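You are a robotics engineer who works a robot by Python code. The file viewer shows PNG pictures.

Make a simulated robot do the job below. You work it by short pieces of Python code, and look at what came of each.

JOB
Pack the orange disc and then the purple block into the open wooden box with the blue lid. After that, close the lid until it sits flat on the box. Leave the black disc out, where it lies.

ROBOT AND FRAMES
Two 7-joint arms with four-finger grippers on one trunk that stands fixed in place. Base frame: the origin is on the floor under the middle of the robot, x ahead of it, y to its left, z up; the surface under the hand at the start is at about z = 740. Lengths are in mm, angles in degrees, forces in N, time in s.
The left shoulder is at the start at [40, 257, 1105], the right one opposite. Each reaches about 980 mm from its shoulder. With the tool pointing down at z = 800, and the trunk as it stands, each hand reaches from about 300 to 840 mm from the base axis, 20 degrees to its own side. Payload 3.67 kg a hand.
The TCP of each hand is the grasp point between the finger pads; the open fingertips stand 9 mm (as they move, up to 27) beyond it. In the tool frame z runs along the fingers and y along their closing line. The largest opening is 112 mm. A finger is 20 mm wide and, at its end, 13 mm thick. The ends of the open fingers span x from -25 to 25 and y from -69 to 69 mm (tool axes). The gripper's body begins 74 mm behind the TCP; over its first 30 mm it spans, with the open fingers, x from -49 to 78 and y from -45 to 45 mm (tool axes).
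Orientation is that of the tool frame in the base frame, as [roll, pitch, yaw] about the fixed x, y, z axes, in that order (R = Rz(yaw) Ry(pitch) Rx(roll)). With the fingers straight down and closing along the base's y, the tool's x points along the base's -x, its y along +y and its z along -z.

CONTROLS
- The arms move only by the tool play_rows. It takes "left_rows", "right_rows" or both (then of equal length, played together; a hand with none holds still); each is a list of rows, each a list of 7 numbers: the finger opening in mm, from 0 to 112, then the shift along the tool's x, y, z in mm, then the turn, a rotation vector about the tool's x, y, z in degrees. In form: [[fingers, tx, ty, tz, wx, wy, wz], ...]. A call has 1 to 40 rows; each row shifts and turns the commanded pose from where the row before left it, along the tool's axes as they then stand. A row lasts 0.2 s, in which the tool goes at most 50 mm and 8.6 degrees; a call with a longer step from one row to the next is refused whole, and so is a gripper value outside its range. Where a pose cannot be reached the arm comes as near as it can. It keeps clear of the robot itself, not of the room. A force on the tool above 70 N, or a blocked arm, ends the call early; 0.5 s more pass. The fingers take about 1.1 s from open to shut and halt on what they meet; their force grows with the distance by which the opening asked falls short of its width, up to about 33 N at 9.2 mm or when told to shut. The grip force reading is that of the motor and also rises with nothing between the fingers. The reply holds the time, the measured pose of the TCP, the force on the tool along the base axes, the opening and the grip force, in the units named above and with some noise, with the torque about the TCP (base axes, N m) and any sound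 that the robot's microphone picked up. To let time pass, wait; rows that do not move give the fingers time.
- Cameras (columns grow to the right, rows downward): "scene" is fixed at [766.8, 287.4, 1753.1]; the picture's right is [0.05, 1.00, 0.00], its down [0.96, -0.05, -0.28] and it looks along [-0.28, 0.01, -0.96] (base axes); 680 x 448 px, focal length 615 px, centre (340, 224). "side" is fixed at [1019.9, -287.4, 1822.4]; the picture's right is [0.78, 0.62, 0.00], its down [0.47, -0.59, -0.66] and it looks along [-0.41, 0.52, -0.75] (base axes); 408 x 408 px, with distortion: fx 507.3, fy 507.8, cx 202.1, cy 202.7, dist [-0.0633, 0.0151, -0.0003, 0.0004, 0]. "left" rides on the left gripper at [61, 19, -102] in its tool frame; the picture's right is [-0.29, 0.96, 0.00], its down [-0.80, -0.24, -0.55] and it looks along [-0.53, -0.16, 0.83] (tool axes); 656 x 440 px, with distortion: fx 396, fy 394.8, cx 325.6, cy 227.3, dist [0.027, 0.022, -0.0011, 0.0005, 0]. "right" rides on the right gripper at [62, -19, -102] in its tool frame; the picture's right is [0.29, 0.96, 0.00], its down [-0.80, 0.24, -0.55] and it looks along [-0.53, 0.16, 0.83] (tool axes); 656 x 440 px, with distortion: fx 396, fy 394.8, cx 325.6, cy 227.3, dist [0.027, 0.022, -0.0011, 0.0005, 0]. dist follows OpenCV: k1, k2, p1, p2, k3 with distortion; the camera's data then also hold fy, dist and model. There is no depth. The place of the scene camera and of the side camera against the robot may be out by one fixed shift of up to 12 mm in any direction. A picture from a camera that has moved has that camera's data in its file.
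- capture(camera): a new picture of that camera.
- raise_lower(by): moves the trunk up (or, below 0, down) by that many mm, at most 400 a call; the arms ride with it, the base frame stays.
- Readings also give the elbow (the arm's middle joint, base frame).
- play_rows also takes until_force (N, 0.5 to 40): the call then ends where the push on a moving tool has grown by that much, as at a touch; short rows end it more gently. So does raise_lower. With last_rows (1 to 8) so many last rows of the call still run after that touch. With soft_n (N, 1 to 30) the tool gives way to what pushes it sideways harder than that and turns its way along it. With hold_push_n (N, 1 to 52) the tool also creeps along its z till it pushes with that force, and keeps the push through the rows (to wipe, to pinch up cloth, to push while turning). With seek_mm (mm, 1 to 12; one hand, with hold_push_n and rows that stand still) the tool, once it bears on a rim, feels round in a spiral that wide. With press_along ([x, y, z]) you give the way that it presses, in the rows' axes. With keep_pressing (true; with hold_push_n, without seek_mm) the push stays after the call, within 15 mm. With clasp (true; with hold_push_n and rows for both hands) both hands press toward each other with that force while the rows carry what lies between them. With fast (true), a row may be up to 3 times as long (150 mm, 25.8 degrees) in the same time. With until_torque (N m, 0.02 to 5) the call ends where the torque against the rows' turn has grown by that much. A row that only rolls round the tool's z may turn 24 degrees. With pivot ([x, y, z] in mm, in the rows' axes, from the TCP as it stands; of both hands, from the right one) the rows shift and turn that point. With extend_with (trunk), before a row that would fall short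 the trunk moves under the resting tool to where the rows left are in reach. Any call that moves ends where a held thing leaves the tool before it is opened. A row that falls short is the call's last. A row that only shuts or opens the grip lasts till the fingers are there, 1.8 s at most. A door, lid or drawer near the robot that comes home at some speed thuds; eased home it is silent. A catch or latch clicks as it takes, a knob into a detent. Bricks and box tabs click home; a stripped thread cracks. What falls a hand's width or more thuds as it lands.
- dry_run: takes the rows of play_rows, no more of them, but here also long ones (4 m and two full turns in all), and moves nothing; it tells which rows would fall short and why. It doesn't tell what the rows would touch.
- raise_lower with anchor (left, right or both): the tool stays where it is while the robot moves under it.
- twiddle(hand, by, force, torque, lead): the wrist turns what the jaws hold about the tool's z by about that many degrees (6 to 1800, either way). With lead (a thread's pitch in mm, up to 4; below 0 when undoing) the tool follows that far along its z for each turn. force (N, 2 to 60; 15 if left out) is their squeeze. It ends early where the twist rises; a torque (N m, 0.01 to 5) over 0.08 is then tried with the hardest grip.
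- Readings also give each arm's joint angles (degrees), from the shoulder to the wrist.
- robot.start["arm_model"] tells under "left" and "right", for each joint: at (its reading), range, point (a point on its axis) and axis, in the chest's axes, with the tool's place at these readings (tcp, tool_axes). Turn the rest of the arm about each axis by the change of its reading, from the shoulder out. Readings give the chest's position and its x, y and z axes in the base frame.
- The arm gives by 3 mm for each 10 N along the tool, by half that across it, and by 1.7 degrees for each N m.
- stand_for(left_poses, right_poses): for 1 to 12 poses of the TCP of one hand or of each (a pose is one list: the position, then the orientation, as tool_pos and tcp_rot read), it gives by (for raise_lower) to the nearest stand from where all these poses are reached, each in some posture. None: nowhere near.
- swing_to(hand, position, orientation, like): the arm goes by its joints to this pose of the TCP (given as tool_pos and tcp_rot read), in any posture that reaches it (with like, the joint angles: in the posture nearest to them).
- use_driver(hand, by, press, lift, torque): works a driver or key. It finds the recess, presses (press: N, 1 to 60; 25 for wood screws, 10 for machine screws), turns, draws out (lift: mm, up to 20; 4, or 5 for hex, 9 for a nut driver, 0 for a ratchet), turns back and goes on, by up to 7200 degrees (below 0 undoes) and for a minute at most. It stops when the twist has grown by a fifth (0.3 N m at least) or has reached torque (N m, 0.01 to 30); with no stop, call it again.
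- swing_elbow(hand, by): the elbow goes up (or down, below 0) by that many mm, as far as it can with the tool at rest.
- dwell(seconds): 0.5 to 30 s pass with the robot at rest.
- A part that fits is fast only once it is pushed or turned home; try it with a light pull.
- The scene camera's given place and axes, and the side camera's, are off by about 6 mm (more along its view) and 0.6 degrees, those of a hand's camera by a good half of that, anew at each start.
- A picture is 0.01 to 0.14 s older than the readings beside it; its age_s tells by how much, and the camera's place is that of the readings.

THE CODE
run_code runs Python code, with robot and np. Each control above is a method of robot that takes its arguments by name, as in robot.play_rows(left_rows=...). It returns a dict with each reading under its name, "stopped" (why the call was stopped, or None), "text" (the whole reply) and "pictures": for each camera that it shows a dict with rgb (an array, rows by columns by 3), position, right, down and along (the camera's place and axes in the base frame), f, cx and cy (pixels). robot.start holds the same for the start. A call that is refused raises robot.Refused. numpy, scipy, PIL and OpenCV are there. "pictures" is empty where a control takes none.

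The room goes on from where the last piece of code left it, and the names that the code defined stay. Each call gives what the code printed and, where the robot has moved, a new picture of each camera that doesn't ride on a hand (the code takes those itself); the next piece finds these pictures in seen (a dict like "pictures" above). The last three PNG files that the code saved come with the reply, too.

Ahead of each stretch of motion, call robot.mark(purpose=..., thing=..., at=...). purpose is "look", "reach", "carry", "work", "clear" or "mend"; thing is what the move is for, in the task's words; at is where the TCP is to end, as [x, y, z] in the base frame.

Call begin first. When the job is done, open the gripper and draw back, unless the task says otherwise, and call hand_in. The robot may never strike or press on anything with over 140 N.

Request:
begin()

```text
The code runs in /workdir/runs/start0.
time_s: 0.0
left_tool_pos: [423.3, 515.2, 1081.3]
left_tcp_rot: [179.9, -0.1, -180.0]
left_wrist_force: [0.1, -0.8, 0.4]
left_torque: [-0.01, 0.02, 0.0]
left_gripper_width: 112.2
left_finger_force: 0.0
left_joint angles: [18.8, 101.2, 2.5, 107.3, 107.1, -106.8, 18.2]
left_elbow: [45.1, 599.4, 1180.9]
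right_tool_pos: [508.0, 25.9, 1162.4]
right_tcp_rot: [-180.0, -0.1, -180.0]
right_wrist_force: [0.7, -0.9, -0.7]
right_torque: [-0.02, 0.0, 0.02]
right_gripper_width: 112.1
right_finger_force: 0.0
right_joint angles: [105.6, 13.9, -69.7, 82.1, -77.0, 115.2, -106.1]
right_elbow: [371.8, -315.1, 1209.2]
trunk travel left (down, up): [-225.0, 289.0]
chest position: [4.5, 2.3, 1105.5]
chest axes: [[1.0, 0.0, -0.0039], [0.0, 1.0, -0.0022], [0.0039, 0.0022, 1.0]]
at 0 s; pictures: scene, side
```

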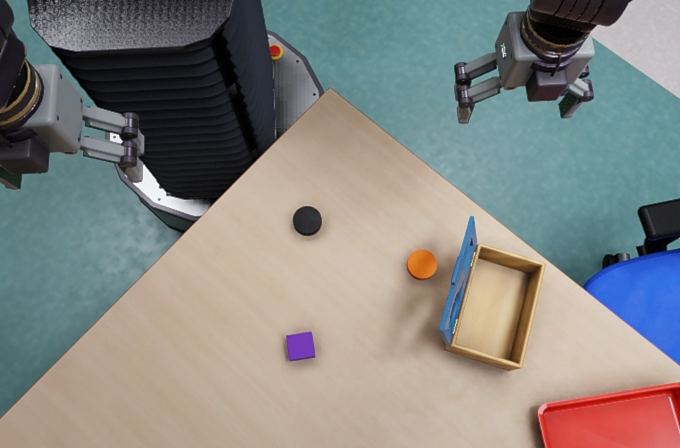

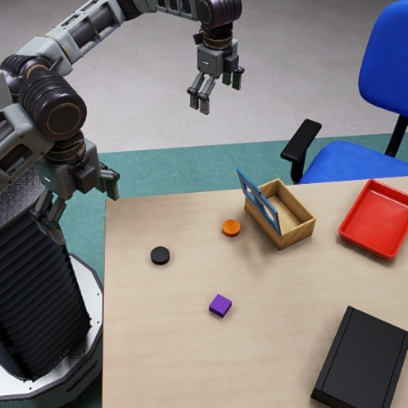

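```python
import cv2
from PIL import Image
print(robot.start.keys())
P=robot.start['pictures']
for k,v in P.items():
    print(k,{a:(b if a!='rgb' else b.shape) for a,b in v.items()})
def crop(pic,x0,y0,x1,y1,s,name):
    im=Image.fromarray(pic['rgb']).crop((x0,y0,x1,y1)).resize(((x1-x0)*s,(y1-y0)*s),Image.BICUBIC); im.save(name)
crop(P['scene'],395,200,565,385,6,'a.png')
crop(P['side'],205,155,335,265,8,'b.png')
L=robot.capture(camera='left'); print(L.keys()); Image.fromarray(L['pictures']['left']['rgb']).save('c.png')
print(robot.start['arm_model'])
```

```text
dict_keys(['stopped', 'text', 'time_s', 'left_tool_pos', 'left_tcp_rot', 'left_wrist_force', 'left_torque', 'left_gripper_width', 'left_finger_force', 'left_joint angles', 'left_elbow', 'right_tool_pos', 'right_tcp_rot', 'right_wrist_force', 'right_torque', 'right_gripper_width', 'right_finger_force', 'right_joint angles', 'right_elbow', 'trunk travel left (down, up)', 'chest position', 'chest axes', 'pictures', 'arm_model'])
scene {'position': array([ 766.8,  287.4, 1753.1]), 'right': array([0.0503, 0.9987, 0.    ]), 'down': array([ 0.9598, -0.0483, -0.2766]), 'along': array([-0.2762,  0.0139, -0.961 ]), 'f': 615.4, 'cx': 340.0, 'cy': 224.0, 'age_s': 0.105, 'rgb': (448, 680, 3)}
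right {'position': array([ 445.3,    8.1, 1264.3]), 'right': array([-2.873e-01,  9.578e-01, -1.000e-04]), 'down': array([0.7975, 0.2393, 0.5537]), 'along': array([ 0.5304,  0.159 , -0.8327]), 'f': 396.0, 'cx': 325.6, 'cy': 227.3, 'fy': 394.8, 'dist': array([ 0.027 ,  0.022 , -0.0011,  0.0005,  0.    ]), 'model': 'radial', 'age_s': 0.045, 'rgb': (440, 656, 3)}
left {'position': array([ 362.2,  533.3, 1184.4]), 'right': array([ 2.884e-01,  9.576e-01, -3.000e-04]), 'down': array([ 0.798 , -0.2402,  0.5527]), 'along': array([ 0.5291, -0.1596, -0.8334]), 'f': 396.0, 'cx': 325.6, 'cy': 227.3, 'fy': 394.8, 'dist': array([ 0.027 ,  0.022 , -0.0011,  0.0005,  0.    ]), 'model': 'radial', 'age_s': 0.026, 'rgb': (440, 656, 3)}
side {'position': array([1019.9, -287.4, 1822.4]), 'right': array([0.7824, 0.6228, 0.    ]), 'down': array([ 0.4672, -0.5869, -0.6612]), 'along': array([-0.4118,  0.5173, -0.7502]), 'f': 507.3, 'cx': 202.1, 'cy': 202.7, 'fy': 507.8, 'dist': array([-0.0633,  0.0151, -0.0003,  0.0004,  0.    ]), 'model': 'radial', 'age_s': 0.121, 'rgb': (408, 408, 3)}
dict_keys(['stopped', 'text', 'taken', 'pictures'])
{'left': {'at': [18.79, 101.22, 2.46, 107.3, 107.09, -106.77, 18.17], 'range': [[-66.0, 170.0], [-23.0, 147.0], [-147.0, 147.0], [2.0, 144.0], [-164.0, 164.0], [-115.0, 115.0], [-172.0, 172.0]], 'point': [[35.6, 178.7, 1.5], [35.6, 254.1, 1.6], [29.0, 357.5, 21.2], [43.5, 598.4, 78.8], [166.5, 590.2, 125.6], [413.1, 508.6, 205.4], [413.4, 508.8, 150.4]], 'axis': [[0.0, -1.0, -0.0022], [0.9454, -0.0007, 0.3258], [0.0634, -0.9805, -0.1861], [0.36, 0.1964, -0.9121], [-0.9076, 0.3003, -0.2935], [-0.3125, -0.9499, -0.0057], [-0.0068, -0.0038, 1.0]], 'slides': [False, False, False, False, False, False, False], 'tcp': [414.6, 509.5, -16.1], 'tool_axes': [[-1.0, 0.0008,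 -0.0068], [0.0008, 1.0, 0.0038], [0.0068, 0.0038, -1.0]]}, 'right': {'at': [105.65, 13.94, -69.67, 82.15, -77.04, 115.21, -106.15], 'range': [[-66.0, 170.0], [-23.0, 147.0], [-147.0, 147.0], [2.0, 144.0], [-164.0, 164.0], [-115.0, 115.0], [-172.0, 172.0]], 'point': [[35.6, -183.5, 0.7], [35.6, -259.0, 0.5], [134.1, -284.4, 28.4], [367.7, -314.4, 106.5], [428.9, -215.3, 168.3], [496.4, 20.5, 285.2], [496.8, 20.6, 230.2]], 'axis': [[0.0, -1.0, -0.0022], [0.2735, 0.0021, -0.9619], [0.9335, -0.2415, 0.2649], [-0.337, -0.3392, 0.8783], [0.2487, 0.8677, 0.4305], [-0.9605, 0.2782, -0.0058], [0.007, 0.0032, -1.0]], 'slides': [False, False, False, False, False, False, False], 'tcp': [498.0, 21.2, 63.7], 'tool_axes': [[-1.0, 0.0001, -0.007], [0.0001, 1.0, 0.0032], [0.007, 0.0032, -1.0]]}}
at 0 s; pictures: a.png, b.png, c.png
```

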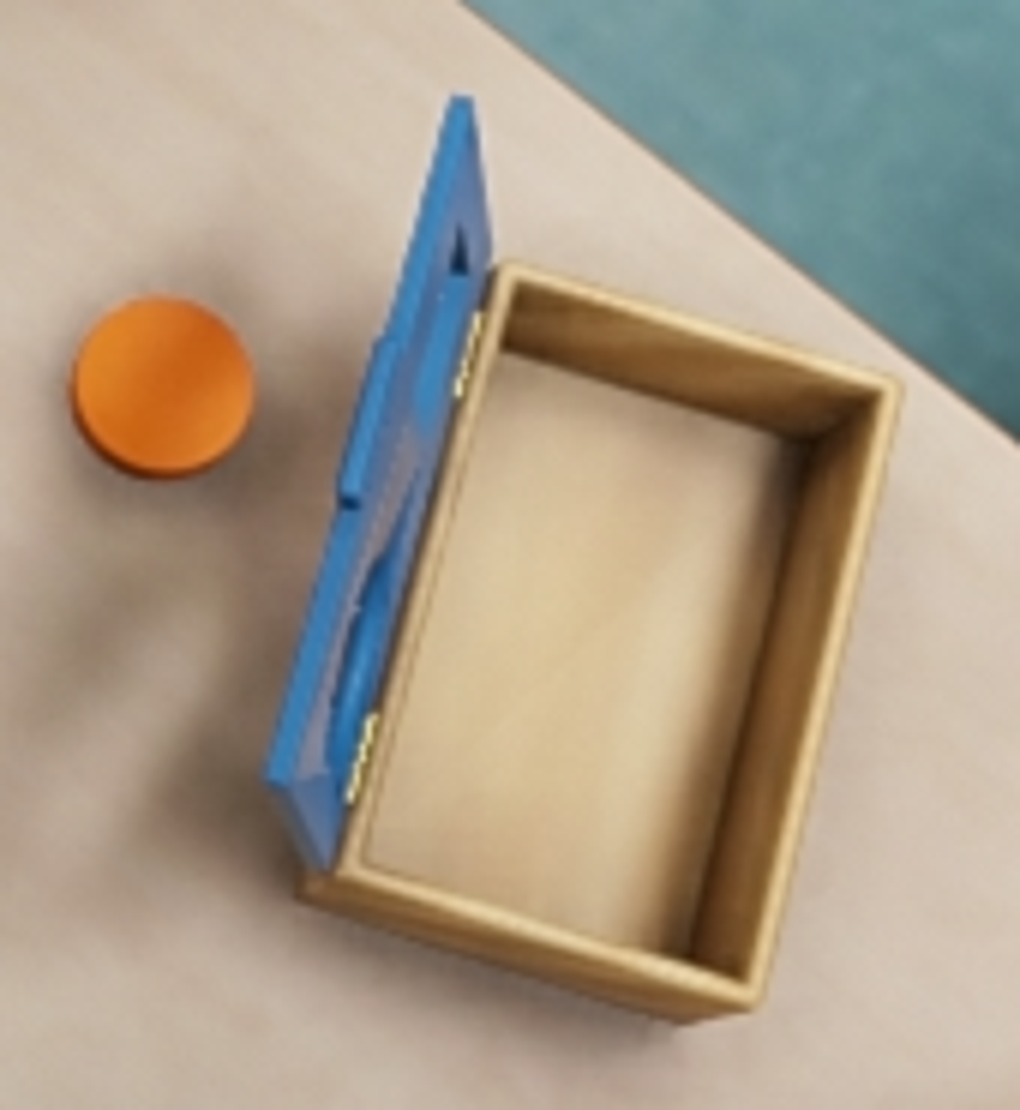

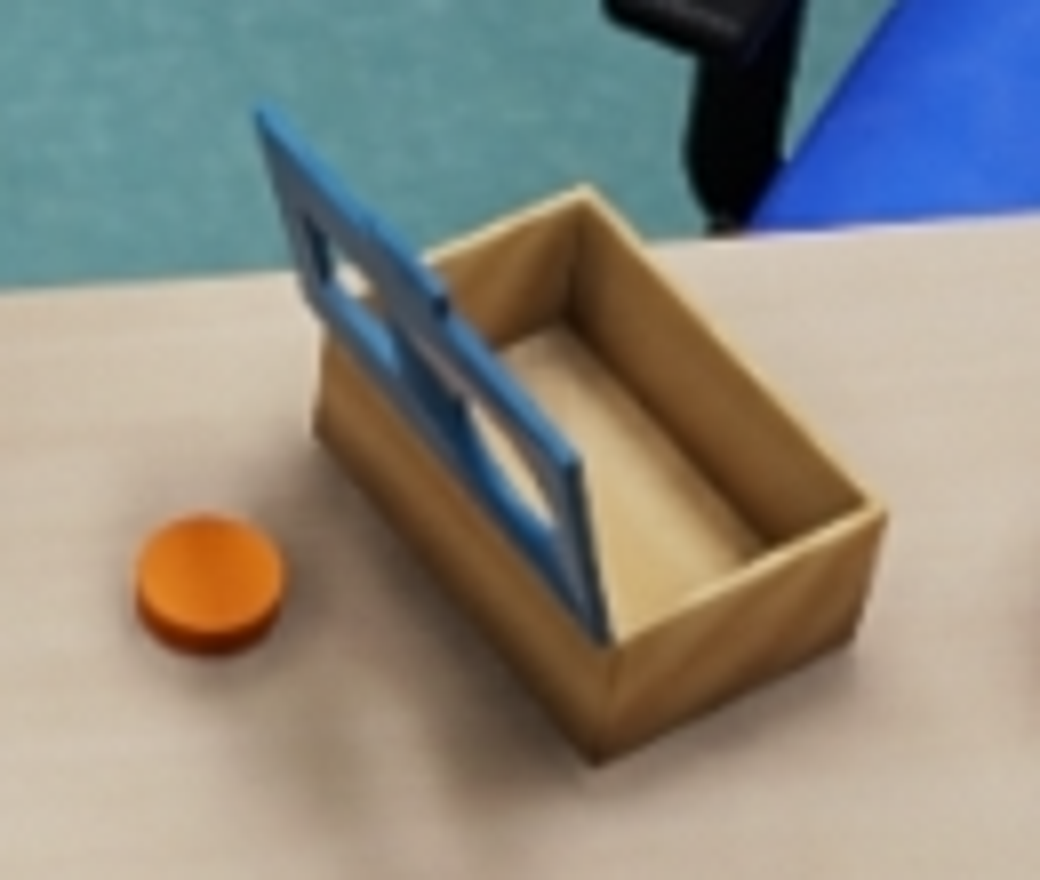

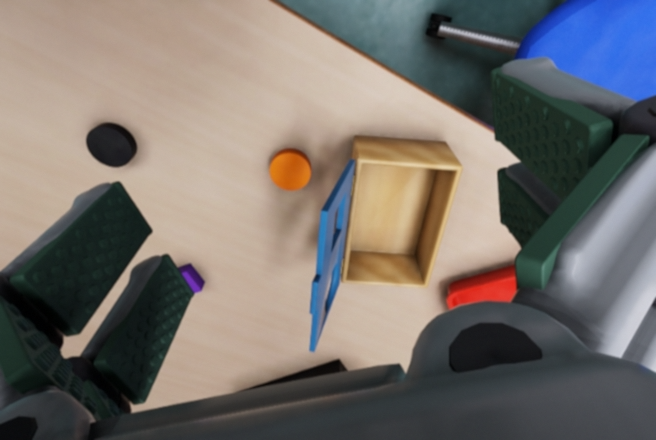

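```python
PL=L['pictures']['left']
PR=robot.capture(camera='right')['pictures']['right']
Image.fromarray(PR['rgb']).resize((1312,880),Image.BICUBIC).save('c.png')
crop(PL,255,120,475,365,5,'a.png')
crop(P['scene'],270,190,450,375,6,'b.png')
print({a:b for a,b in PL.items() if a!='rgb'})
```

```text
{'position': array([ 362.2,  533.3, 1184.4]), 'right': array([ 2.884e-01,  9.576e-01, -3.000e-04]), 'down': array([ 0.798 , -0.2402,  0.5527]), 'along': array([ 0.5291, -0.1596, -0.8334]), 'f': 396.0, 'cx': 325.6, 'cy': 227.3, 'fy': 394.8, 'dist': array([ 0.027 ,  0.022 , -0.0011,  0.0005,  0.    ]), 'model': 'radial', 'age_s': 0.026}
at 0 s; pictures: c.png, a.png, b.png
```

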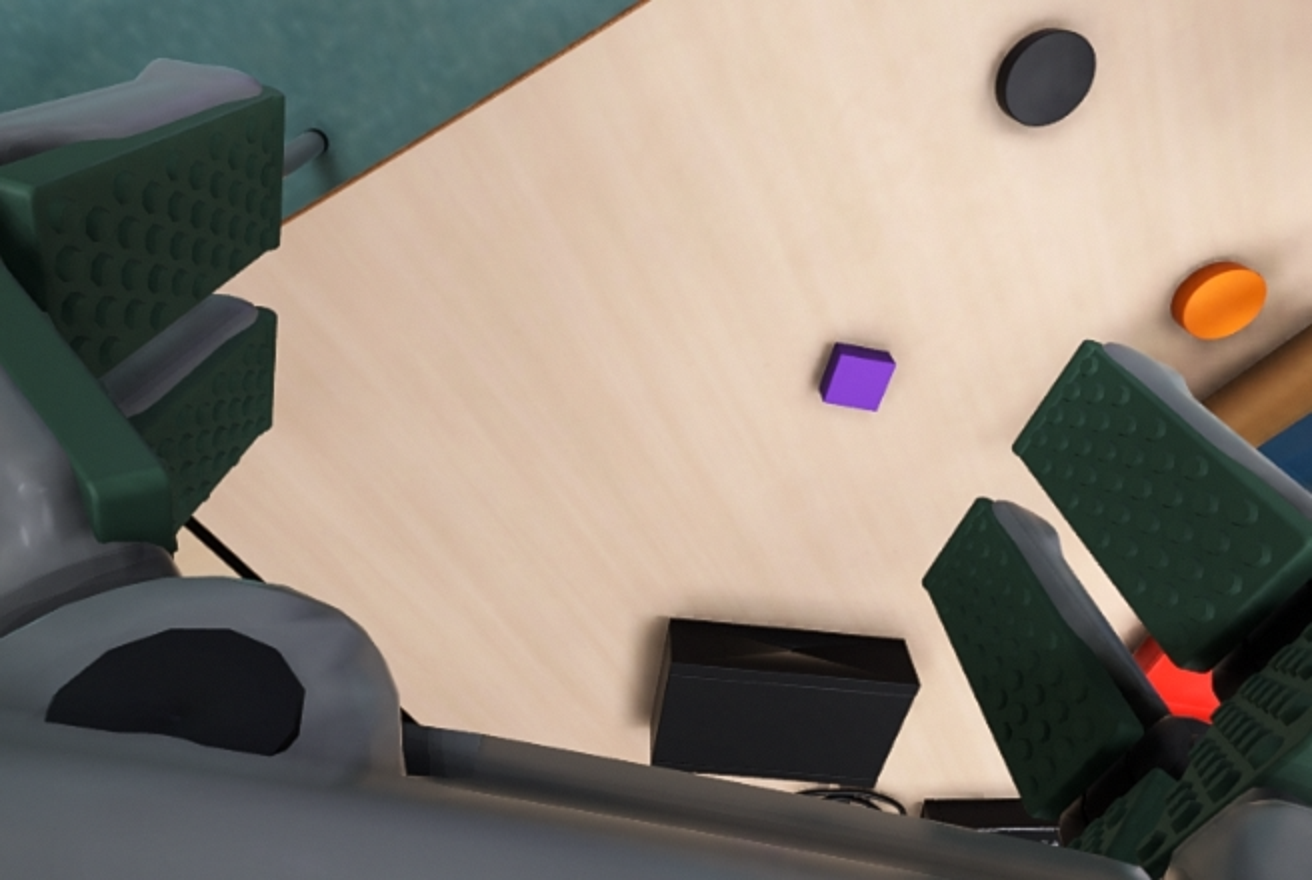

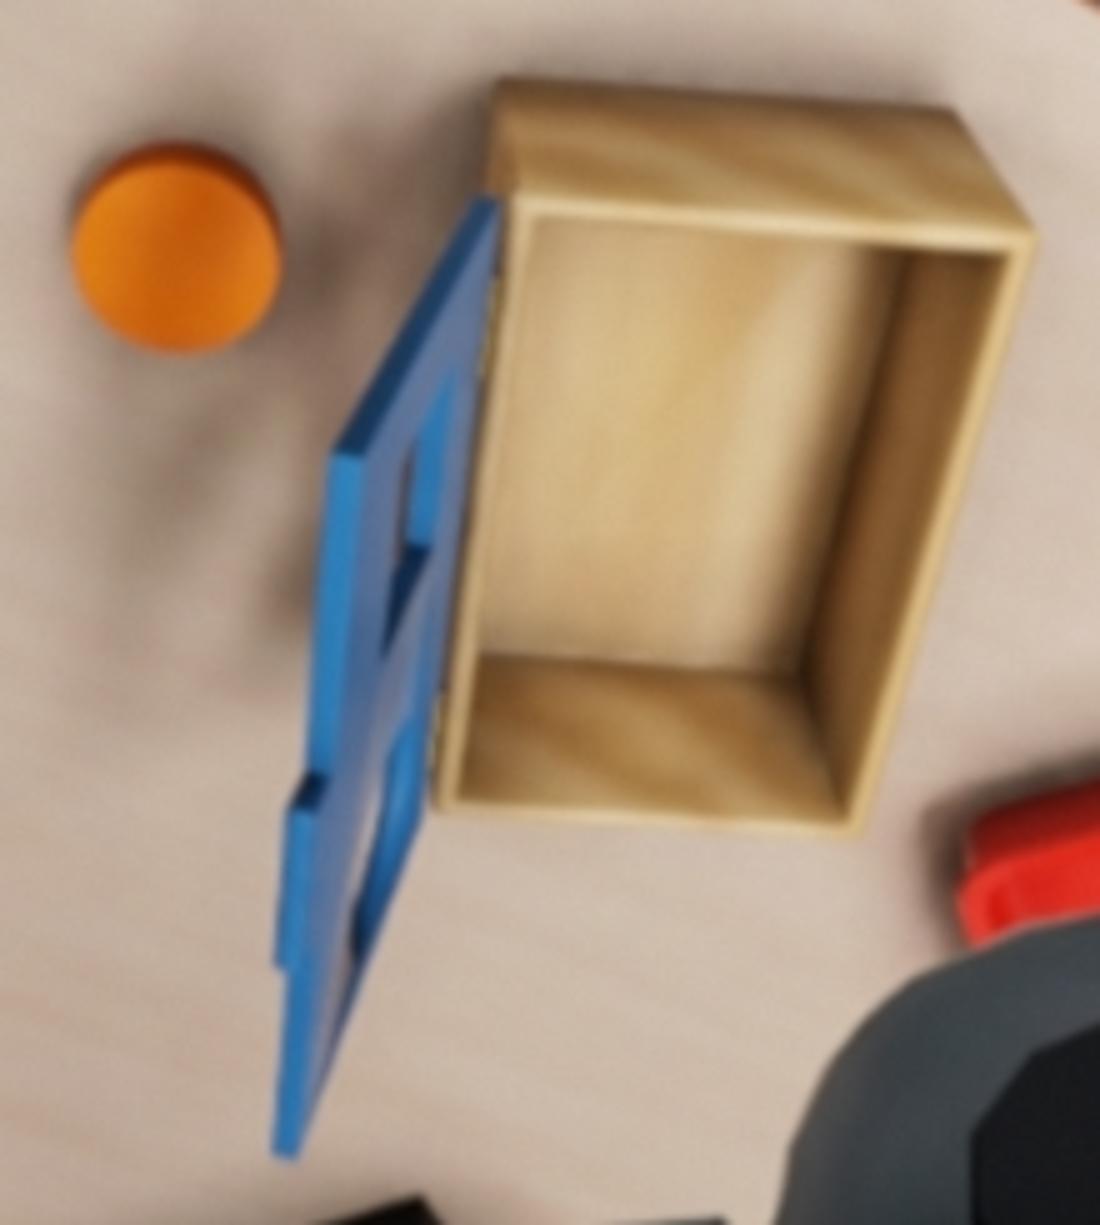

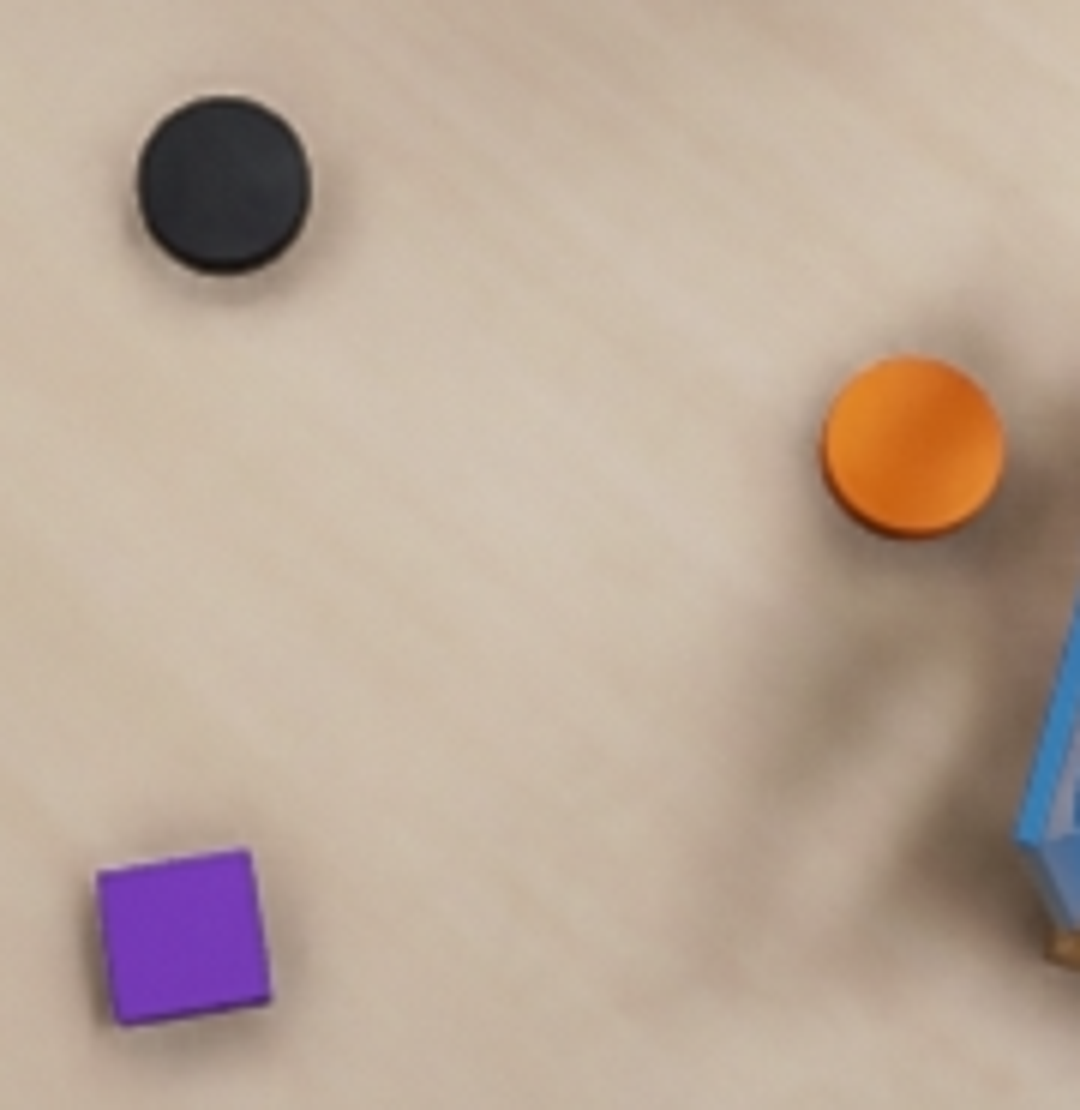

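```python
from scipy.spatial.transform import Rotation as Rot
from scipy.optimize import least_squares
np.set_printoptions(precision=1,suppress=True)
def KD(p):
    K=np.array([[p['f'],0,p['cx']],[0,p.get('fy',p['f']),p['cy']],[0,0,1.]]); return K,np.array(p.get('dist',np.zeros(5)),float)
def ray(p,u,v):
    K,D=KD(p); x,y=cv2.undistortPoints(np.array([[[u,v]]],float),K,D)[0,0]
    d=p['right']*x+p['down']*y+p['along']; return np.array(p['position']),d/np.linalg.norm(d)
def proj(p,X):
    X=np.atleast_2d(X)-p['position']; C=np.c_[X@p['right'],X@p['down'],X@p['along']]
    K,D=KD(p); return cv2.projectPoints(C,np.zeros(3),np.zeros(3),K,D)[0][:,0]
def onz(p,u,v,z):
    o,d=ray(p,u,v); return o+d*(z-o[2])/d[2]
def tri(obs):
    A=np.zeros((3,3));b=np.zeros(3);R=[]
    for p,(u,v) in obs:
        o,d=ray(p,u,v);M=np.eye(3)-np.outer(d,d);A+=M;b+=M@o;R.append((o,M))
    X=np.linalg.solve(A,b); return X,np.array([np.linalg.norm(M@(X-o)) for o,M in R])
SC=P['scene'];SD=P['side']
sc=lambda x,y:(395+x/6-.5,200+y/6-.5)
sc2=lambda x,y:(270+x/6-.5,190+y/6-.5)
sd=lambda x,y:(205+x/8-.5,155+y/8-.5)
lf=lambda x,y:(255+x/5-.5,120+y/5-.5)
rt=lambda x,y:(x/2-.5,y/2-.5)
obs={
'orange':[(SC,sc(164,383)),(SD,sd(211,572)),(PL,lf(177,257)),(PR,rt(1223,301))],
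'black':[(SC,sc2(224,180)),(SD,(160,254)),(PL,(111.5,145)),(PR,rt(1050,76))],
'purple':[(SC,sc2(184,935)),(SD,(220.5,303.5)),(PR,rt(859,383))],
'rim_near_front':[(SC,sc(905,378)),(SD,sd(585,183)),(PL,lf(1037,232))],
'rim_far_front':[(SC,sc(762,1008)),(SD,sd(887,512)),(PL,lf(860,836))],
'rim_near_hinge':[(SC,sc(503,258)),(PL,lf(513,195))],
'rim_far_hinge':[(SC,sc(338,874)),(SD,sd(612,648)),(PL,lf(436,812))],
'bot_far_hinge':[(SC,sc(296,897)),(SD,sd(597,768))],
'bot_far_front':[(SC,sc(685,1026)),(SD,sd(855,640))],
'bot_near_hinge':[(SD,sd(313,430)),(PL,lf(497,78))],
'lid_near':[(SC,sc(461,96)),(SD,sd(260,107)),(PL,lf(346,454))],
'lid_far':[(SC,sc(274,781)),(SD,sd(572,460)),(PL,lf(285,1158))],
'tab_near':[(SC,sc(388,342)),(SD,sd(368,220)),(PL,lf(302,808))],
'tab_far':[(SC,sc(349,493)),(SD,sd(440,295)),(PL,lf(287,967))],
'floor_near_front':[(SC,sc(808,443)),(SD,sd(565,320))],
'floor_far_front':[(SC,sc(690,960)),(PL,lf(803,678))],
}
T={}
for k,o in obs.items():
    X,r=tri(o);T[k]=X;print(k,X,r)
```

```text
orange [546.6 434.7 751.9] [7.1 1.6 1.7 6.5]
black [458.2 247.7 749. ] [9.  3.  0.9 8. ]
purple [670.8 229.3 750.1] [7.  4.5 4.7]
rim_near_front [570.9 619.1 805.7] [3.2 2.4 1.3]
rim_far_front [729.1 559.  803.4] [4.5 3.5 1.5]
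rim_near_hinge [534.  518.1 800.3] [2.3 2.3]
rim_far_hinge [689.9 456.5 803. ] [5.  4.8 0.7]
bot_far_hinge [690.7 458.5 735.9] [3.7 3.7]
bot_far_front [729.8 559.8 734. ] [3.7 3.7]
bot_near_hinge [530.2 516.6 739.2] [0.5 0.5]
lid_near [519.4 485.9 913.7] [3.2 2.  1.7]
lid_far [677.8 424.8 914.3] [4.  2.4 1.9]
tab_near [580.  459.4 923.6] [3.9 2.7 1.6]
tab_far [615.1 446.1 925. ] [4.1 2.2 2.2]
floor_near_front [576.  611.1 745.8] [2.7 2.7]
floor_far_front [716.3 557.2 753.1] [2.6 2.6]
at 0 s; pictures: none, as the robot has not moved
```

```python
def adj(p,c):
    # c: 3 shift (camera axes), 3 rotvec deg (camera axes)
    Rm=np.c_[p['right'],p['down'],p['along']]
    q=dict(p); q['position']=np.array(p['position'])+Rm@c[:3]
    R2=Rm@Rot.from_rotvec(np.radians(c[3:])).as_matrix()
    q['right'],q['down'],q['along']=R2.T; return q
def model(m):
    x,y,yaw,Lx,W,H,zt,ang,lw,tabh,tabw,ho,hz=m
    u=np.array([np.cos(np.radians(yaw)),np.sin(np.radians(yaw)),0]);v=np.array([-u[1],u[0],0]);w=np.array([0,0,1.])
    o=np.array([x,y,zt]); f=lambda a,b,c:o+a*u+b*v+c*w
    d=np.cos(np.radians(ang))*v+np.sin(np.radians(ang))*w
    h=lambda a,r:f(a,-W/2+ho,H+hz)+r*d
    return {'rim_near_front':f(-Lx/2,W/2,H),'rim_far_front':f(Lx/2,W/2,H),'rim_near_hinge':f(-Lx/2,-W/2,H),'rim_far_hinge':f(Lx/2,-W/2,H),
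     'bot_far_hinge':f(Lx/2,-W/2,0),'bot_far_front':f(Lx/2,W/2,0),'bot_near_hinge':f(-Lx/2,-W/2,0),
     'lid_near':h(-Lx/2,lw),'lid_far':h(Lx/2,lw),'tab_near':h(-tabw/2,lw+tabh),'tab_far':h(tabw/2,lw+tabh)}
cams={id(SC):0,id(SD):1,id(PL):2,id(PR):3}; CL=[SC,SD,PL,PR]
free=['orange','black','purple','floor_near_front','floor_far_front']
m0=np.array([631,538,-21,170,108,63,740,103,112,10,38,-3,0.])
def res(z):
    C=z[:24].reshape(4,6); m=z[24:37]; F=z[37:].reshape(-1,3)
    pts=model(m); pts.update(dict(zip(free,F))); r=[]
    cc=[adj(CL[i],C[i]) for i in range(4)]
    for k,o in obs.items():
        for p,uv in o: r+=list((proj(cc[cams[id(p)]],pts[k])[0]-uv)/0.6)
    for i in range(4):
        s=(7,0.4) if i<2 else (2.,0.22)
        r+=list(C[i,:3]/s[0])+list(C[i,3:]/s[1])
    r+=[(m[6]-740)/3,(m[11]+3)/1.,m[12]/1.]
    return np.array(r)
z0=np.r_[np.zeros(24),m0,np.concatenate([T[k] for k in free])]
s=least_squares(res,z0); z=s.x
print(s.cost); np.set_printoptions(precision=2)
print(z[:24].reshape(4,6)); print(z[24:37]); print(dict(zip(free,z[37:].reshape(-1,3)))); print(model(z[24:37]))
cov=np.linalg.inv(s.jac.T@s.jac); print(np.sqrt(np.diag(cov))[24:])
CC=z[:24].reshape(4,6); M=z[24:37].copy(); F=dict(zip(free,z[37:].reshape(-1,3)))
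SCa=adj(SC,CC[0])
pc=[onz(SCa,*sc2(*q),F['purple'][2]) for q in [(97,872),(248,849),(271,997),(119,1021)]]
print(pc,[np.linalg.norm(pc[i]-pc[i-1]) for i in range(4)],[np.degrees(np.arctan2(*(pc[i]-pc[i-1])[[1,0]])) for i in range(4)])
print(np.linalg.norm(onz(SCa,*sc(75,383),755)-onz(SCa,*sc(254,383),755)))
```

```text
14.95081596433043
[[-4.07 -3.49  4.58  0.38  0.19  0.54]
 [-0.83 -3.21  4.48 -0.06  0.   -0.3 ]
 [ 0.74 -0.36 -2.41  0.18 -0.12 -0.01]
 [-1.71  0.66  1.98 -0.16 -0.19 -0.14]]
[625.89 537.46 -21.2  168.57 108.45  67.26 739.67 105.8  113.69  10.74
  37.69  -3.1   -0.03]
{'orange': array([544.24, 433.43, 752.75]), 'black': array([455.68, 247.49, 750.53]), 'purple': array([667.3 , 226.26, 758.74]), 'floor_near_front': array([571.24, 609.68, 748.89]), 'floor_far_front': array([708.51, 555.03, 758.49])}
{'rim_near_front': array([566.92, 618.49, 806.93]), 'rim_far_front': array([724.08, 557.54, 806.93]), 'rim_near_hinge': array([527.7 , 517.39, 806.93]), 'rim_far_hinge': array([684.86, 456.43, 806.93]), 'bot_far_hinge': array([684.86, 456.43, 739.67]), 'bot_far_front': array([724.08, 557.54, 739.67]), 'bot_near_hinge': array([527.7 , 517.39, 739.67]), 'lid_near': array([515.39, 485.64, 916.3 ]), 'lid_far': array([672.54, 424.68, 916.3 ]), 'tab_near': array([575.34, 459.25, 926.64]), 'tab_far': array([610.48, 445.62, 926.64])}
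[1.98 2.15 0.18 0.83 0.67 1.29 2.34 0.54 1.43 0.72 0.76 0.98 1.   1.93
 2.07 2.52 1.83 1.95 2.56 2.16 2.01 2.95 2.46 3.3  5.59 2.38 2.37 2.84]
[array([648.9 , 204.21, 758.74]), array([645.26, 244.53, 758.74]), array([684.21, 248.77, 758.74]), array([687.99, 208.61, 758.74])] [np.float64(39.33485745311616), np.float64(40.48868912853825), np.float64(39.1844051134793), np.float64(40.333076756479706)] [np.float64(-173.572867201715), np.float64(95.1597832226595), np.float64(6.204021706844773), np.float64(-84.63091339501293)]
49.3493888302936
at 0 s; pictures: none, as the robot has not moved
```

```python
SDa=adj(SD,CC[1])
def pose(r,h='left'): return np.array(r[h+'_tool_pos'],float),Rot.from_euler('xyz',r[h+'_tcp_rot'],degrees=True).as_matrix()
def overlay(pic,box,s,segs,name):
    x0,y0,x1,y1=box
    im=np.array(Image.fromarray(pic['rgb']).crop(box).resize(((x1-x0)*s,(y1-y0)*s),Image.BICUBIC))
    im=np.clip(255*(im/255.)**0.8,0,255).astype(np.uint8)
    for A,B,c in segs:
        q=(proj(pic,np.array([A,B]))+.5-[x0,y0])*s
        cv2.line(im,tuple(int(round(t)) for t in q[0]),tuple(int(round(t)) for t in q[1]),c,1,cv2.LINE_AA)
    Image.fromarray(im).save(name)
def rect(p,R,x0,x1,y0,y1,z,c):
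    q=[p+R@np.array(t) for t in [(x0,y0,z),(x1,y0,z),(x1,y1,z),(x0,y1,z)]]
    return [(q[i],q[i-1],c) for i in range(4)]
segs=[]
for h in ['left','right']:
    p,R=pose(robot.start,h)
    segs+=rect(p,R,-25,25,-69,69,9,(255,255,0))+rect(p,R,-49,78,-45,45,-74,(255,0,0))+rect(p,R,-49,78,-45,45,-104,(255,0,255))+rect(p,R,-49,49,-45,45,-160,(0,255,0))
overlay(SCa,(430,0,640,140),5,segs,'a.png')
overlay(SDa,(165,0,265,125),8,segs,'b.png')
overlay(SDa,(0,90,140,260),6,segs,'c.png')
```

```text
at 0 s; pictures: a.png, b.png, c.png
```

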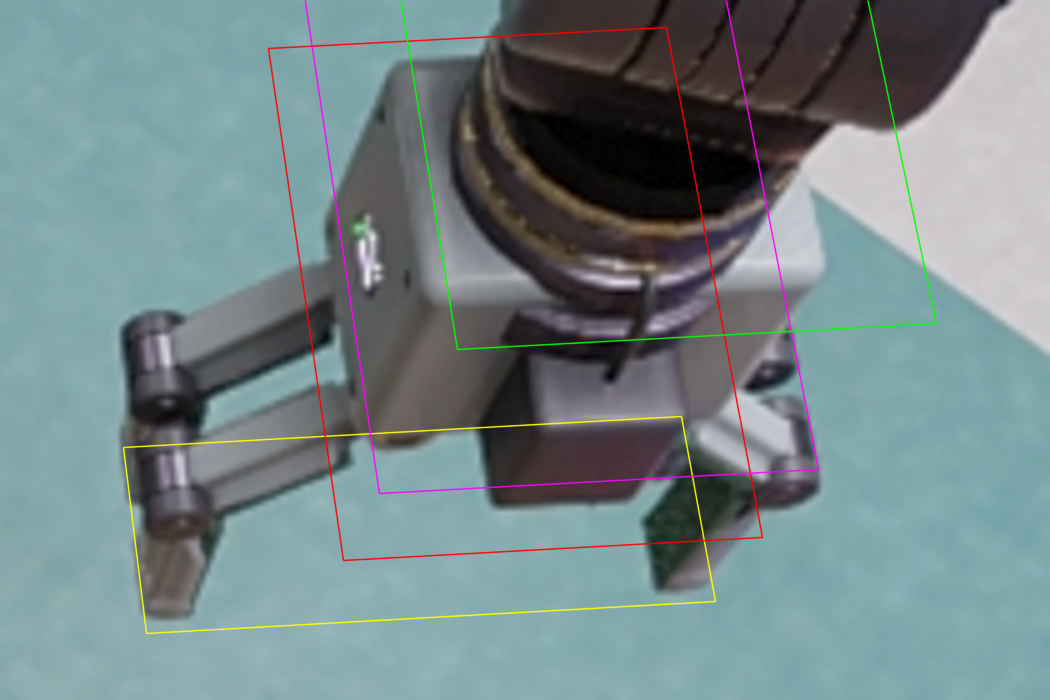

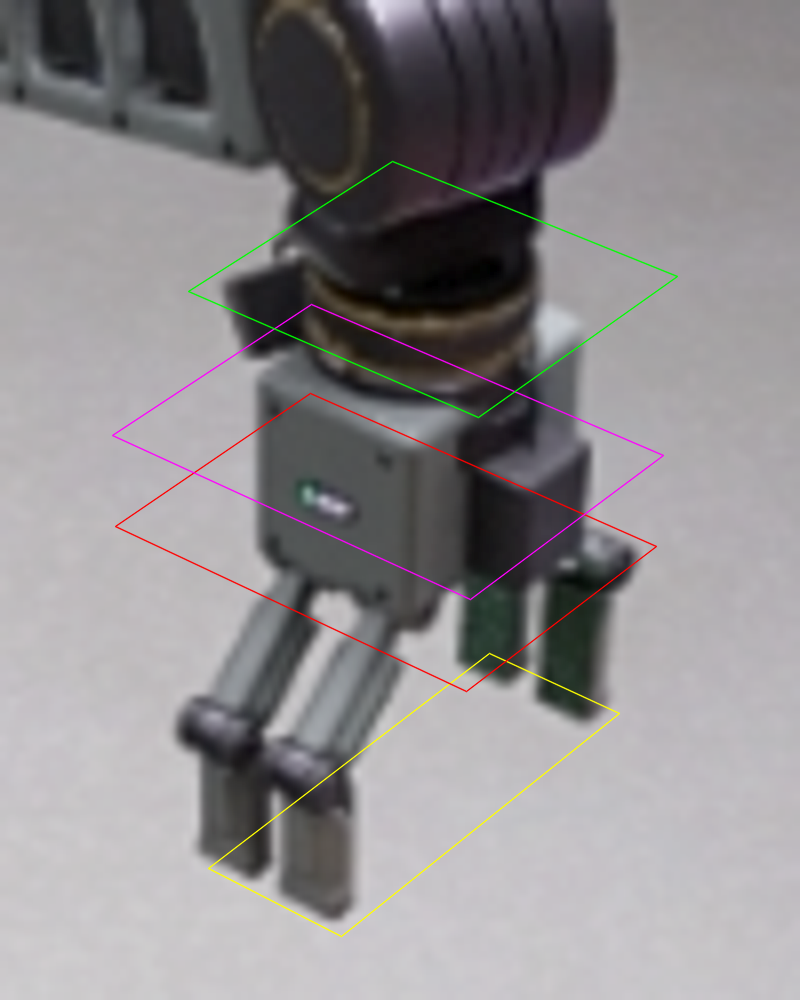

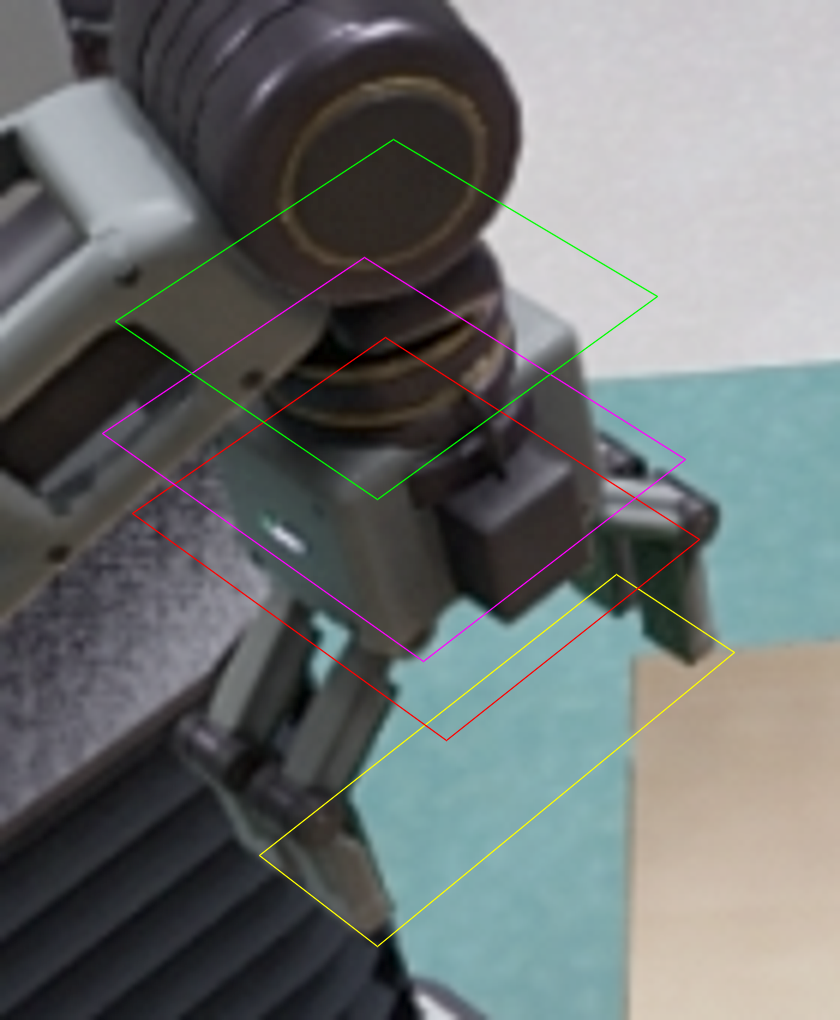

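```python
p0,R0=pose(robot.start)
a_=lambda x,y:(430+x/5-.5,y/5-.5); b_=lambda x,y:(165+x/8-.5,y/8-.5)
for n,o in {'knuckle -y end':[(SCa,a_(178,514)),(SDa,b_(332,783))],
 'tip -y':[(SCa,a_(170,612)),(SDa,b_(340,912))],
 'tip +y':[(SCa,a_(680,588)),(SDa,b_(594,714))],
 'knuckle +y end':[(SCa,a_(793,484)),(SDa,b_(618,565))],
 'block top corner':[(SCa,a_(536,432)),(SDa,b_(522,492))],
 'block bottom corner':[(SCa,a_(492,503)),(SDa,b_(522,590))],
 'body top corner':[(SCa,a_(430,297)),(SDa,b_(422,440))]}.items():
    X,r=tri(o); print(n,R0.T@(X-p0),r)
# fingertip corners in hand camera: solve z with y known
def tool_ray(pic,p,R,u,v):
    o,d=ray(pic,u,v); return R.T@(o-p),R.T@d
for uv,y in [((121,182),-56),((152,230),-56),((168,254),-56),((193,293),-56),((493,70),56),((495,135),56),((499,169),56),((499,218),56)]:
    o,d=tool_ray(PL,p0,R0,*uv); print(uv,o+d*(y-o[1])/d[1])
print(o)
yaw=M[2]; U=np.array([np.cos(np.radians(yaw)),np.sin(np.radians(yaw)),0]);V=np.array([-U[1],U[0],0]);Z=np.array([0,0,1.])
B0=np.array([M[0],M[1],0])
bx=lambda a,b,z:B0+a*U+b*V+z*Z
tob=lambda X:np.array([(X-B0)@U,(X-B0)@V,X[2]])
PLa=adj(PL,CC[2])
for n,pic,q in [('sc',SCa,[sc(519,279),sc(880,394),sc(746,984),sc(362,858)]),('lf',PLa,[lf(533,215),lf(1010,255),lf(843,817),lf(459,800)])]:
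    print(n,[tob(onz(pic,*t,807)) for t in q])
print(tob(F['orange']))
crop(SD,140,205,250,325,9,'a.png')
crop(PR,400,120,650,215,5,'b.png')
```

```text
knuckle -y end [-22.51 -71.58 -46.1 ] [0.58 0.58]
tip -y [-20.86 -63.53   6.06] [0.42 0.42]
tip +y [-22.5   59.45   5.19] [0.35 0.35]
knuckle +y end [-21.35  68.25 -43.4 ] [0.16 0.16]
block top corner [ -46.38  -18.48 -122.61] [0.66 0.66]
block bottom corner [-46.55 -17.78 -91.44] [0.24 0.24]
body top corner [ -28.98  -42.69 -144.26] [0.45 0.45]
(121, 182) [ 26.5  -56.     3.42]
(152, 230) [  8.75 -56.     2.98]
(168, 254) [ -1.44 -56.     3.  ]
(193, 293) [-19.6  -56.     2.62]
(493, 70) [23.  56.  16.2]
(495, 135) [ 2.49 56.   17.72]
(499, 169) [-8.84 56.   15.88]
(499, 218) [-30.84  56.    19.24]
[  61.28   18.28 -102.96]
sc [array([-79.76, -48.45, 807.  ]), array([-78.39,  48.85, 807.  ]), array([ 79.42,  49.63, 807.  ]), array([ 78.6 , -49.53, 807.  ])]
lf [array([-79.92, -49.94, 807.  ]), array([-78.36,  50.23, 807.  ]), array([ 77.48,  48.54, 807.  ]), array([ 79.58, -48.44, 807.  ])]
[ -38.5  -126.52  752.75]
at 0 s; pictures: a.png, b.png
```

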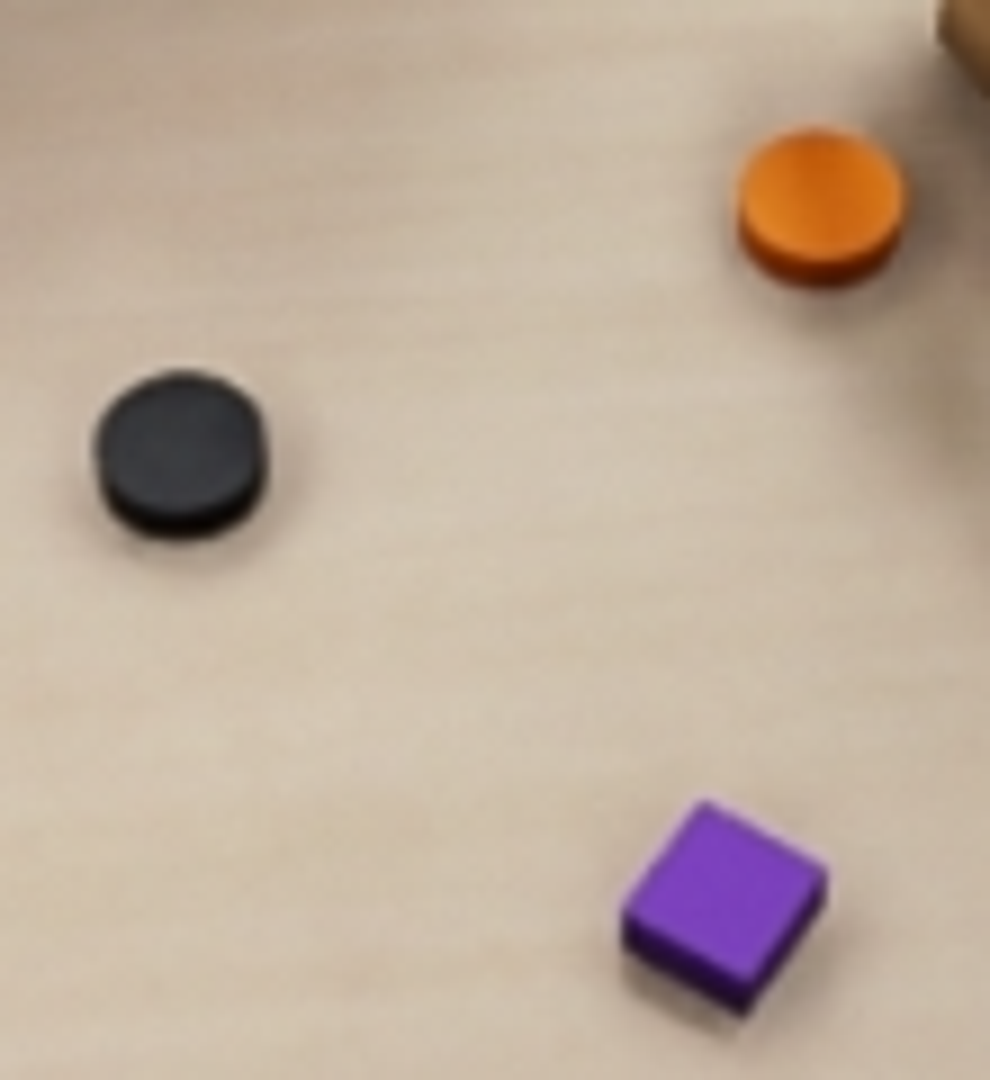

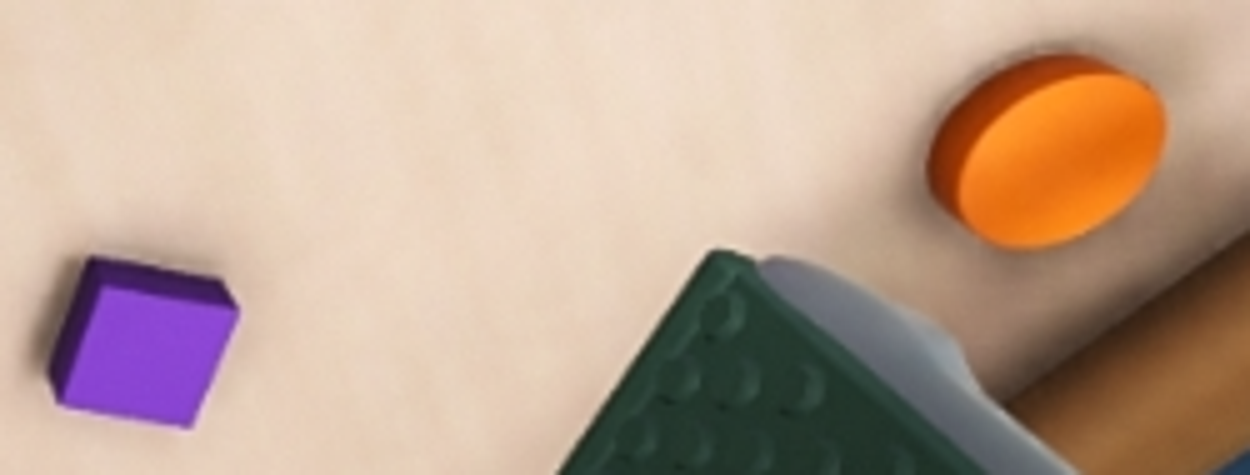

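```python
def cropg(pic,box,s,name,g=0.6):
    x0,y0,x1,y1=box
    im=np.array(Image.fromarray(pic['rgb']).crop(box).resize(((x1-x0)*s,(y1-y0)*s),Image.BICUBIC))
    Image.fromarray(np.clip(255*(im/255.)**g,0,255).astype(np.uint8)).save(name)
cropg(PL,(80,165,220,315),7,'a.png'); cropg(PL,(470,45,590,255),5,'b.png')
```

```text
at 0 s; pictures: a.png, b.png
```

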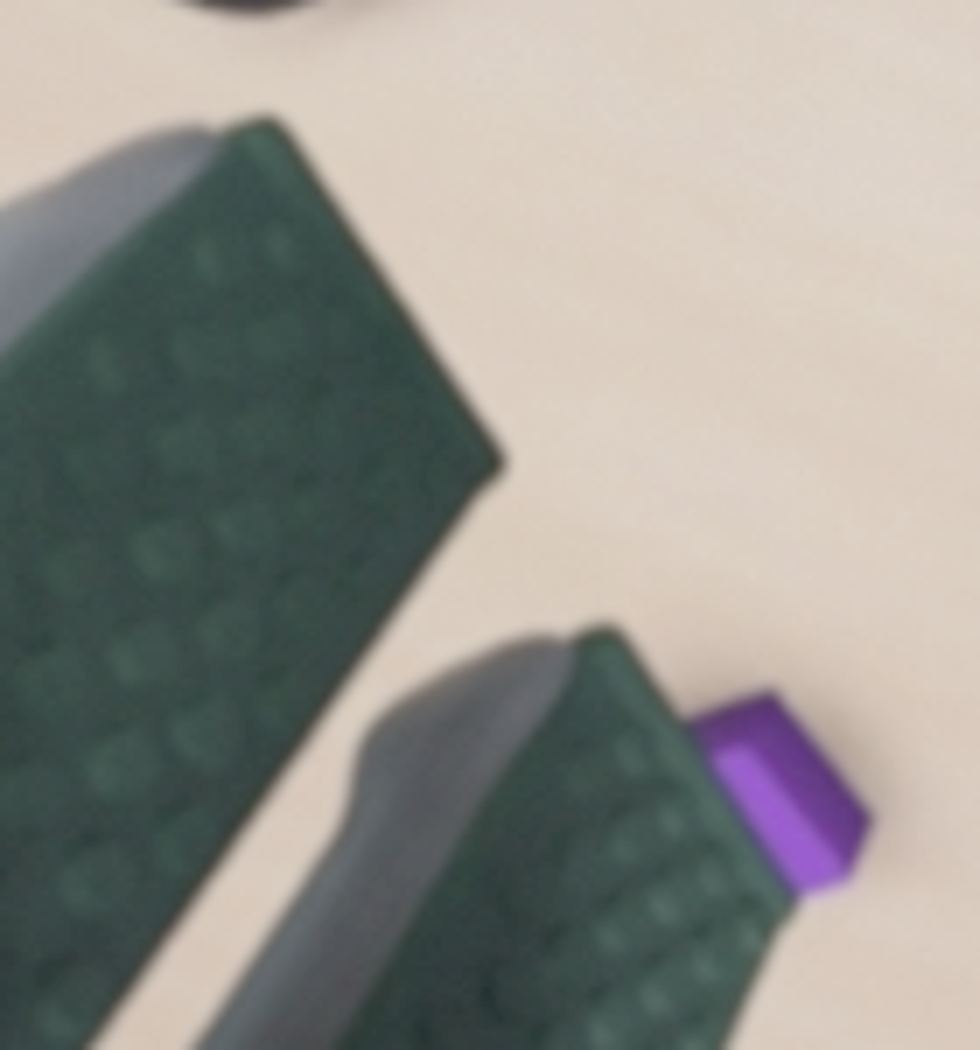

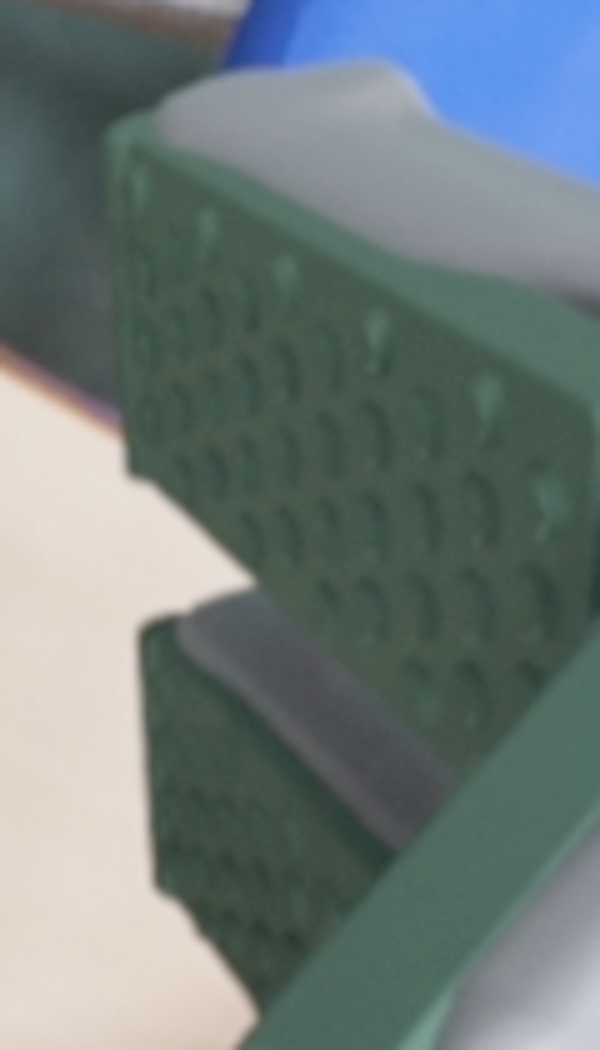

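```python
fa=lambda x,y:(80+x/7-.5,165+y/7-.5); fb=lambda x,y:(470+x/5-.5,45+y/5-.5)
tipsL=[((1,-1),fa(277,116)),((2,-1),fa(508,463)),((3,-1),fa(617,624)),((4,-1),fa(798,900)),
       ((1,1),fb(105,135)),((2,1),fb(128,474)),((3,1),fb(138,626)),((4,1),fb(156,890))]
tipsR=[((1,1),rt(1089,339)),((2,1),rt(1013,449)),((3,1),rt(980,497)),((4,1),rt(922,582)),
       ((1,-1),rt(285,94)),((2,-1),rt(280,246)),((3,-1),rt(277,311)),((4,-1),rt(272,428))]
pR,RR=pose(robot.start,'right')
gobs={'k-':[(SC,a_(178,514)),(SD,b_(332,783))],'t-':[(SC,a_(170,612)),(SD,b_(340,912))],'t+':[(SC,a_(680,588)),(SD,b_(594,714))],'k+':[(SC,a_(793,484)),(SD,b_(618,565))]}
def res2(z):
    r=list(res(z[:52])); C=z[:24].reshape(4,6); xo,xi,hy,tz=z[52:56]; g=z[56:]
    cc=[adj(CL[i],C[i]) for i in range(4)]
    for tips,c,(p,R) in [(tipsL,cc[2],(p0,R0)),(tipsR,cc[3],(pR,RR))]:
        for (i,sg),uv in tips:
            r+=list((proj(c,p+R@np.array([[xo,xi,-xi,-xo][i-1],sg*hy,tz]))[0]-uv)/1.2)
    r+=[(xo-24)/1,(xi-5)/1,(hy-56)/1,(tz-8.5)/1]
    gp={'k-':[g[0],-g[1],g[2]],'k+':[g[0],g[1],g[2]],'t-':[g[3],-g[4],g[5]],'t+':[g[3],g[4],g[5]]}
    for k,o in gobs.items():
        for p,uv in o: r+=list((proj(cc[cams[id(p)]],p0+R0@np.array(gp[k]))[0]-uv)/1.0)
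    r+=[(g[0]+25)/2,(g[3]+23)/2,(g[5]-7)/2]
    return np.array(r)
s=least_squares(res2,np.r_[z,24,5,56,9,-24,70,-45,-22,61,7]); z2=s.x
print(s.cost,len(s.fun)); print(z2[:24].reshape(4,6)); print(z2[24:37]); print(dict(zip(free,z2[37:52].reshape(-1,3)))); print(z2[52:])
print(np.sqrt(np.diag(np.linalg.inv(s.jac.T@s.jac)))[24:52])
CC=z2[:24].reshape(4,6); M=z2[24:37].copy(); F=dict(zip(free,z2[37:52].reshape(-1,3)))
SCa,SDa,PLa,PRa=[adj(CL[i],CC[i]) for i in range(4)]
# thickness of pieces
for n,(c,t,b) in {'blk side':(SDa,(140+745/9-.5,205+980/9-.5),(140+745/9-.5,205+1018/9-.5)),'disc side':(SDa,(140+820/9-.5,205+260/9-.5),(140+820/9-.5,205+289/9-.5)),
  'blk right':(PRa,(400+102/5-.5,120+285/5-.5),(400+91/5-.5,120+256/5-.5))}.items():
    Bt=onz(c,*b,M[6]); hs=np.arange(5,30,.25); e=[np.linalg.norm(proj(c,Bt+h*Z)[0]-t) for h in hs]; print(n,hs[np.argmin(e)])
```

```text
25.119492308358723 170
[[-3.17 -1.14  2.23  0.33  0.26  0.4 ]
 [ 1.4  -2.01  1.84 -0.05  0.06 -0.43]
 [ 3.59  0.01 -2.02  0.09 -0.04 -0.07]
 [-2.83  3.99  5.78 -0.08  0.02 -0.21]]
[628.86 540.55 -21.1  169.28 108.86  67.22 738.52 105.91 113.94  10.77
  37.86  -3.1   -0.03]
{'orange': array([547.22, 435.97, 750.92]), 'black': array([458.78, 249.16, 748.71]), 'purple': array([670.98, 228.43, 756.8 ]), 'floor_near_front': array([573.95, 613.01, 747.4 ]), 'floor_far_front': array([711.78, 558.34, 757.36])}
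[ 25.23   5.11  57.14   8.21 -24.3   69.61 -45.04 -23.81  62.     6.44]
[1.07 0.93 0.15 0.67 0.6  1.27 1.91 0.53 1.39 0.72 0.75 0.98 1.   1.1
 0.99 1.99 1.03 1.01 1.83 1.35 1.2  2.49 1.81 2.57 5.32 1.58 1.26 2.37]
blk side 20.25
disc side 14.0
blk right 18.25
at 0 s; pictures: none, as the robot has not moved
```

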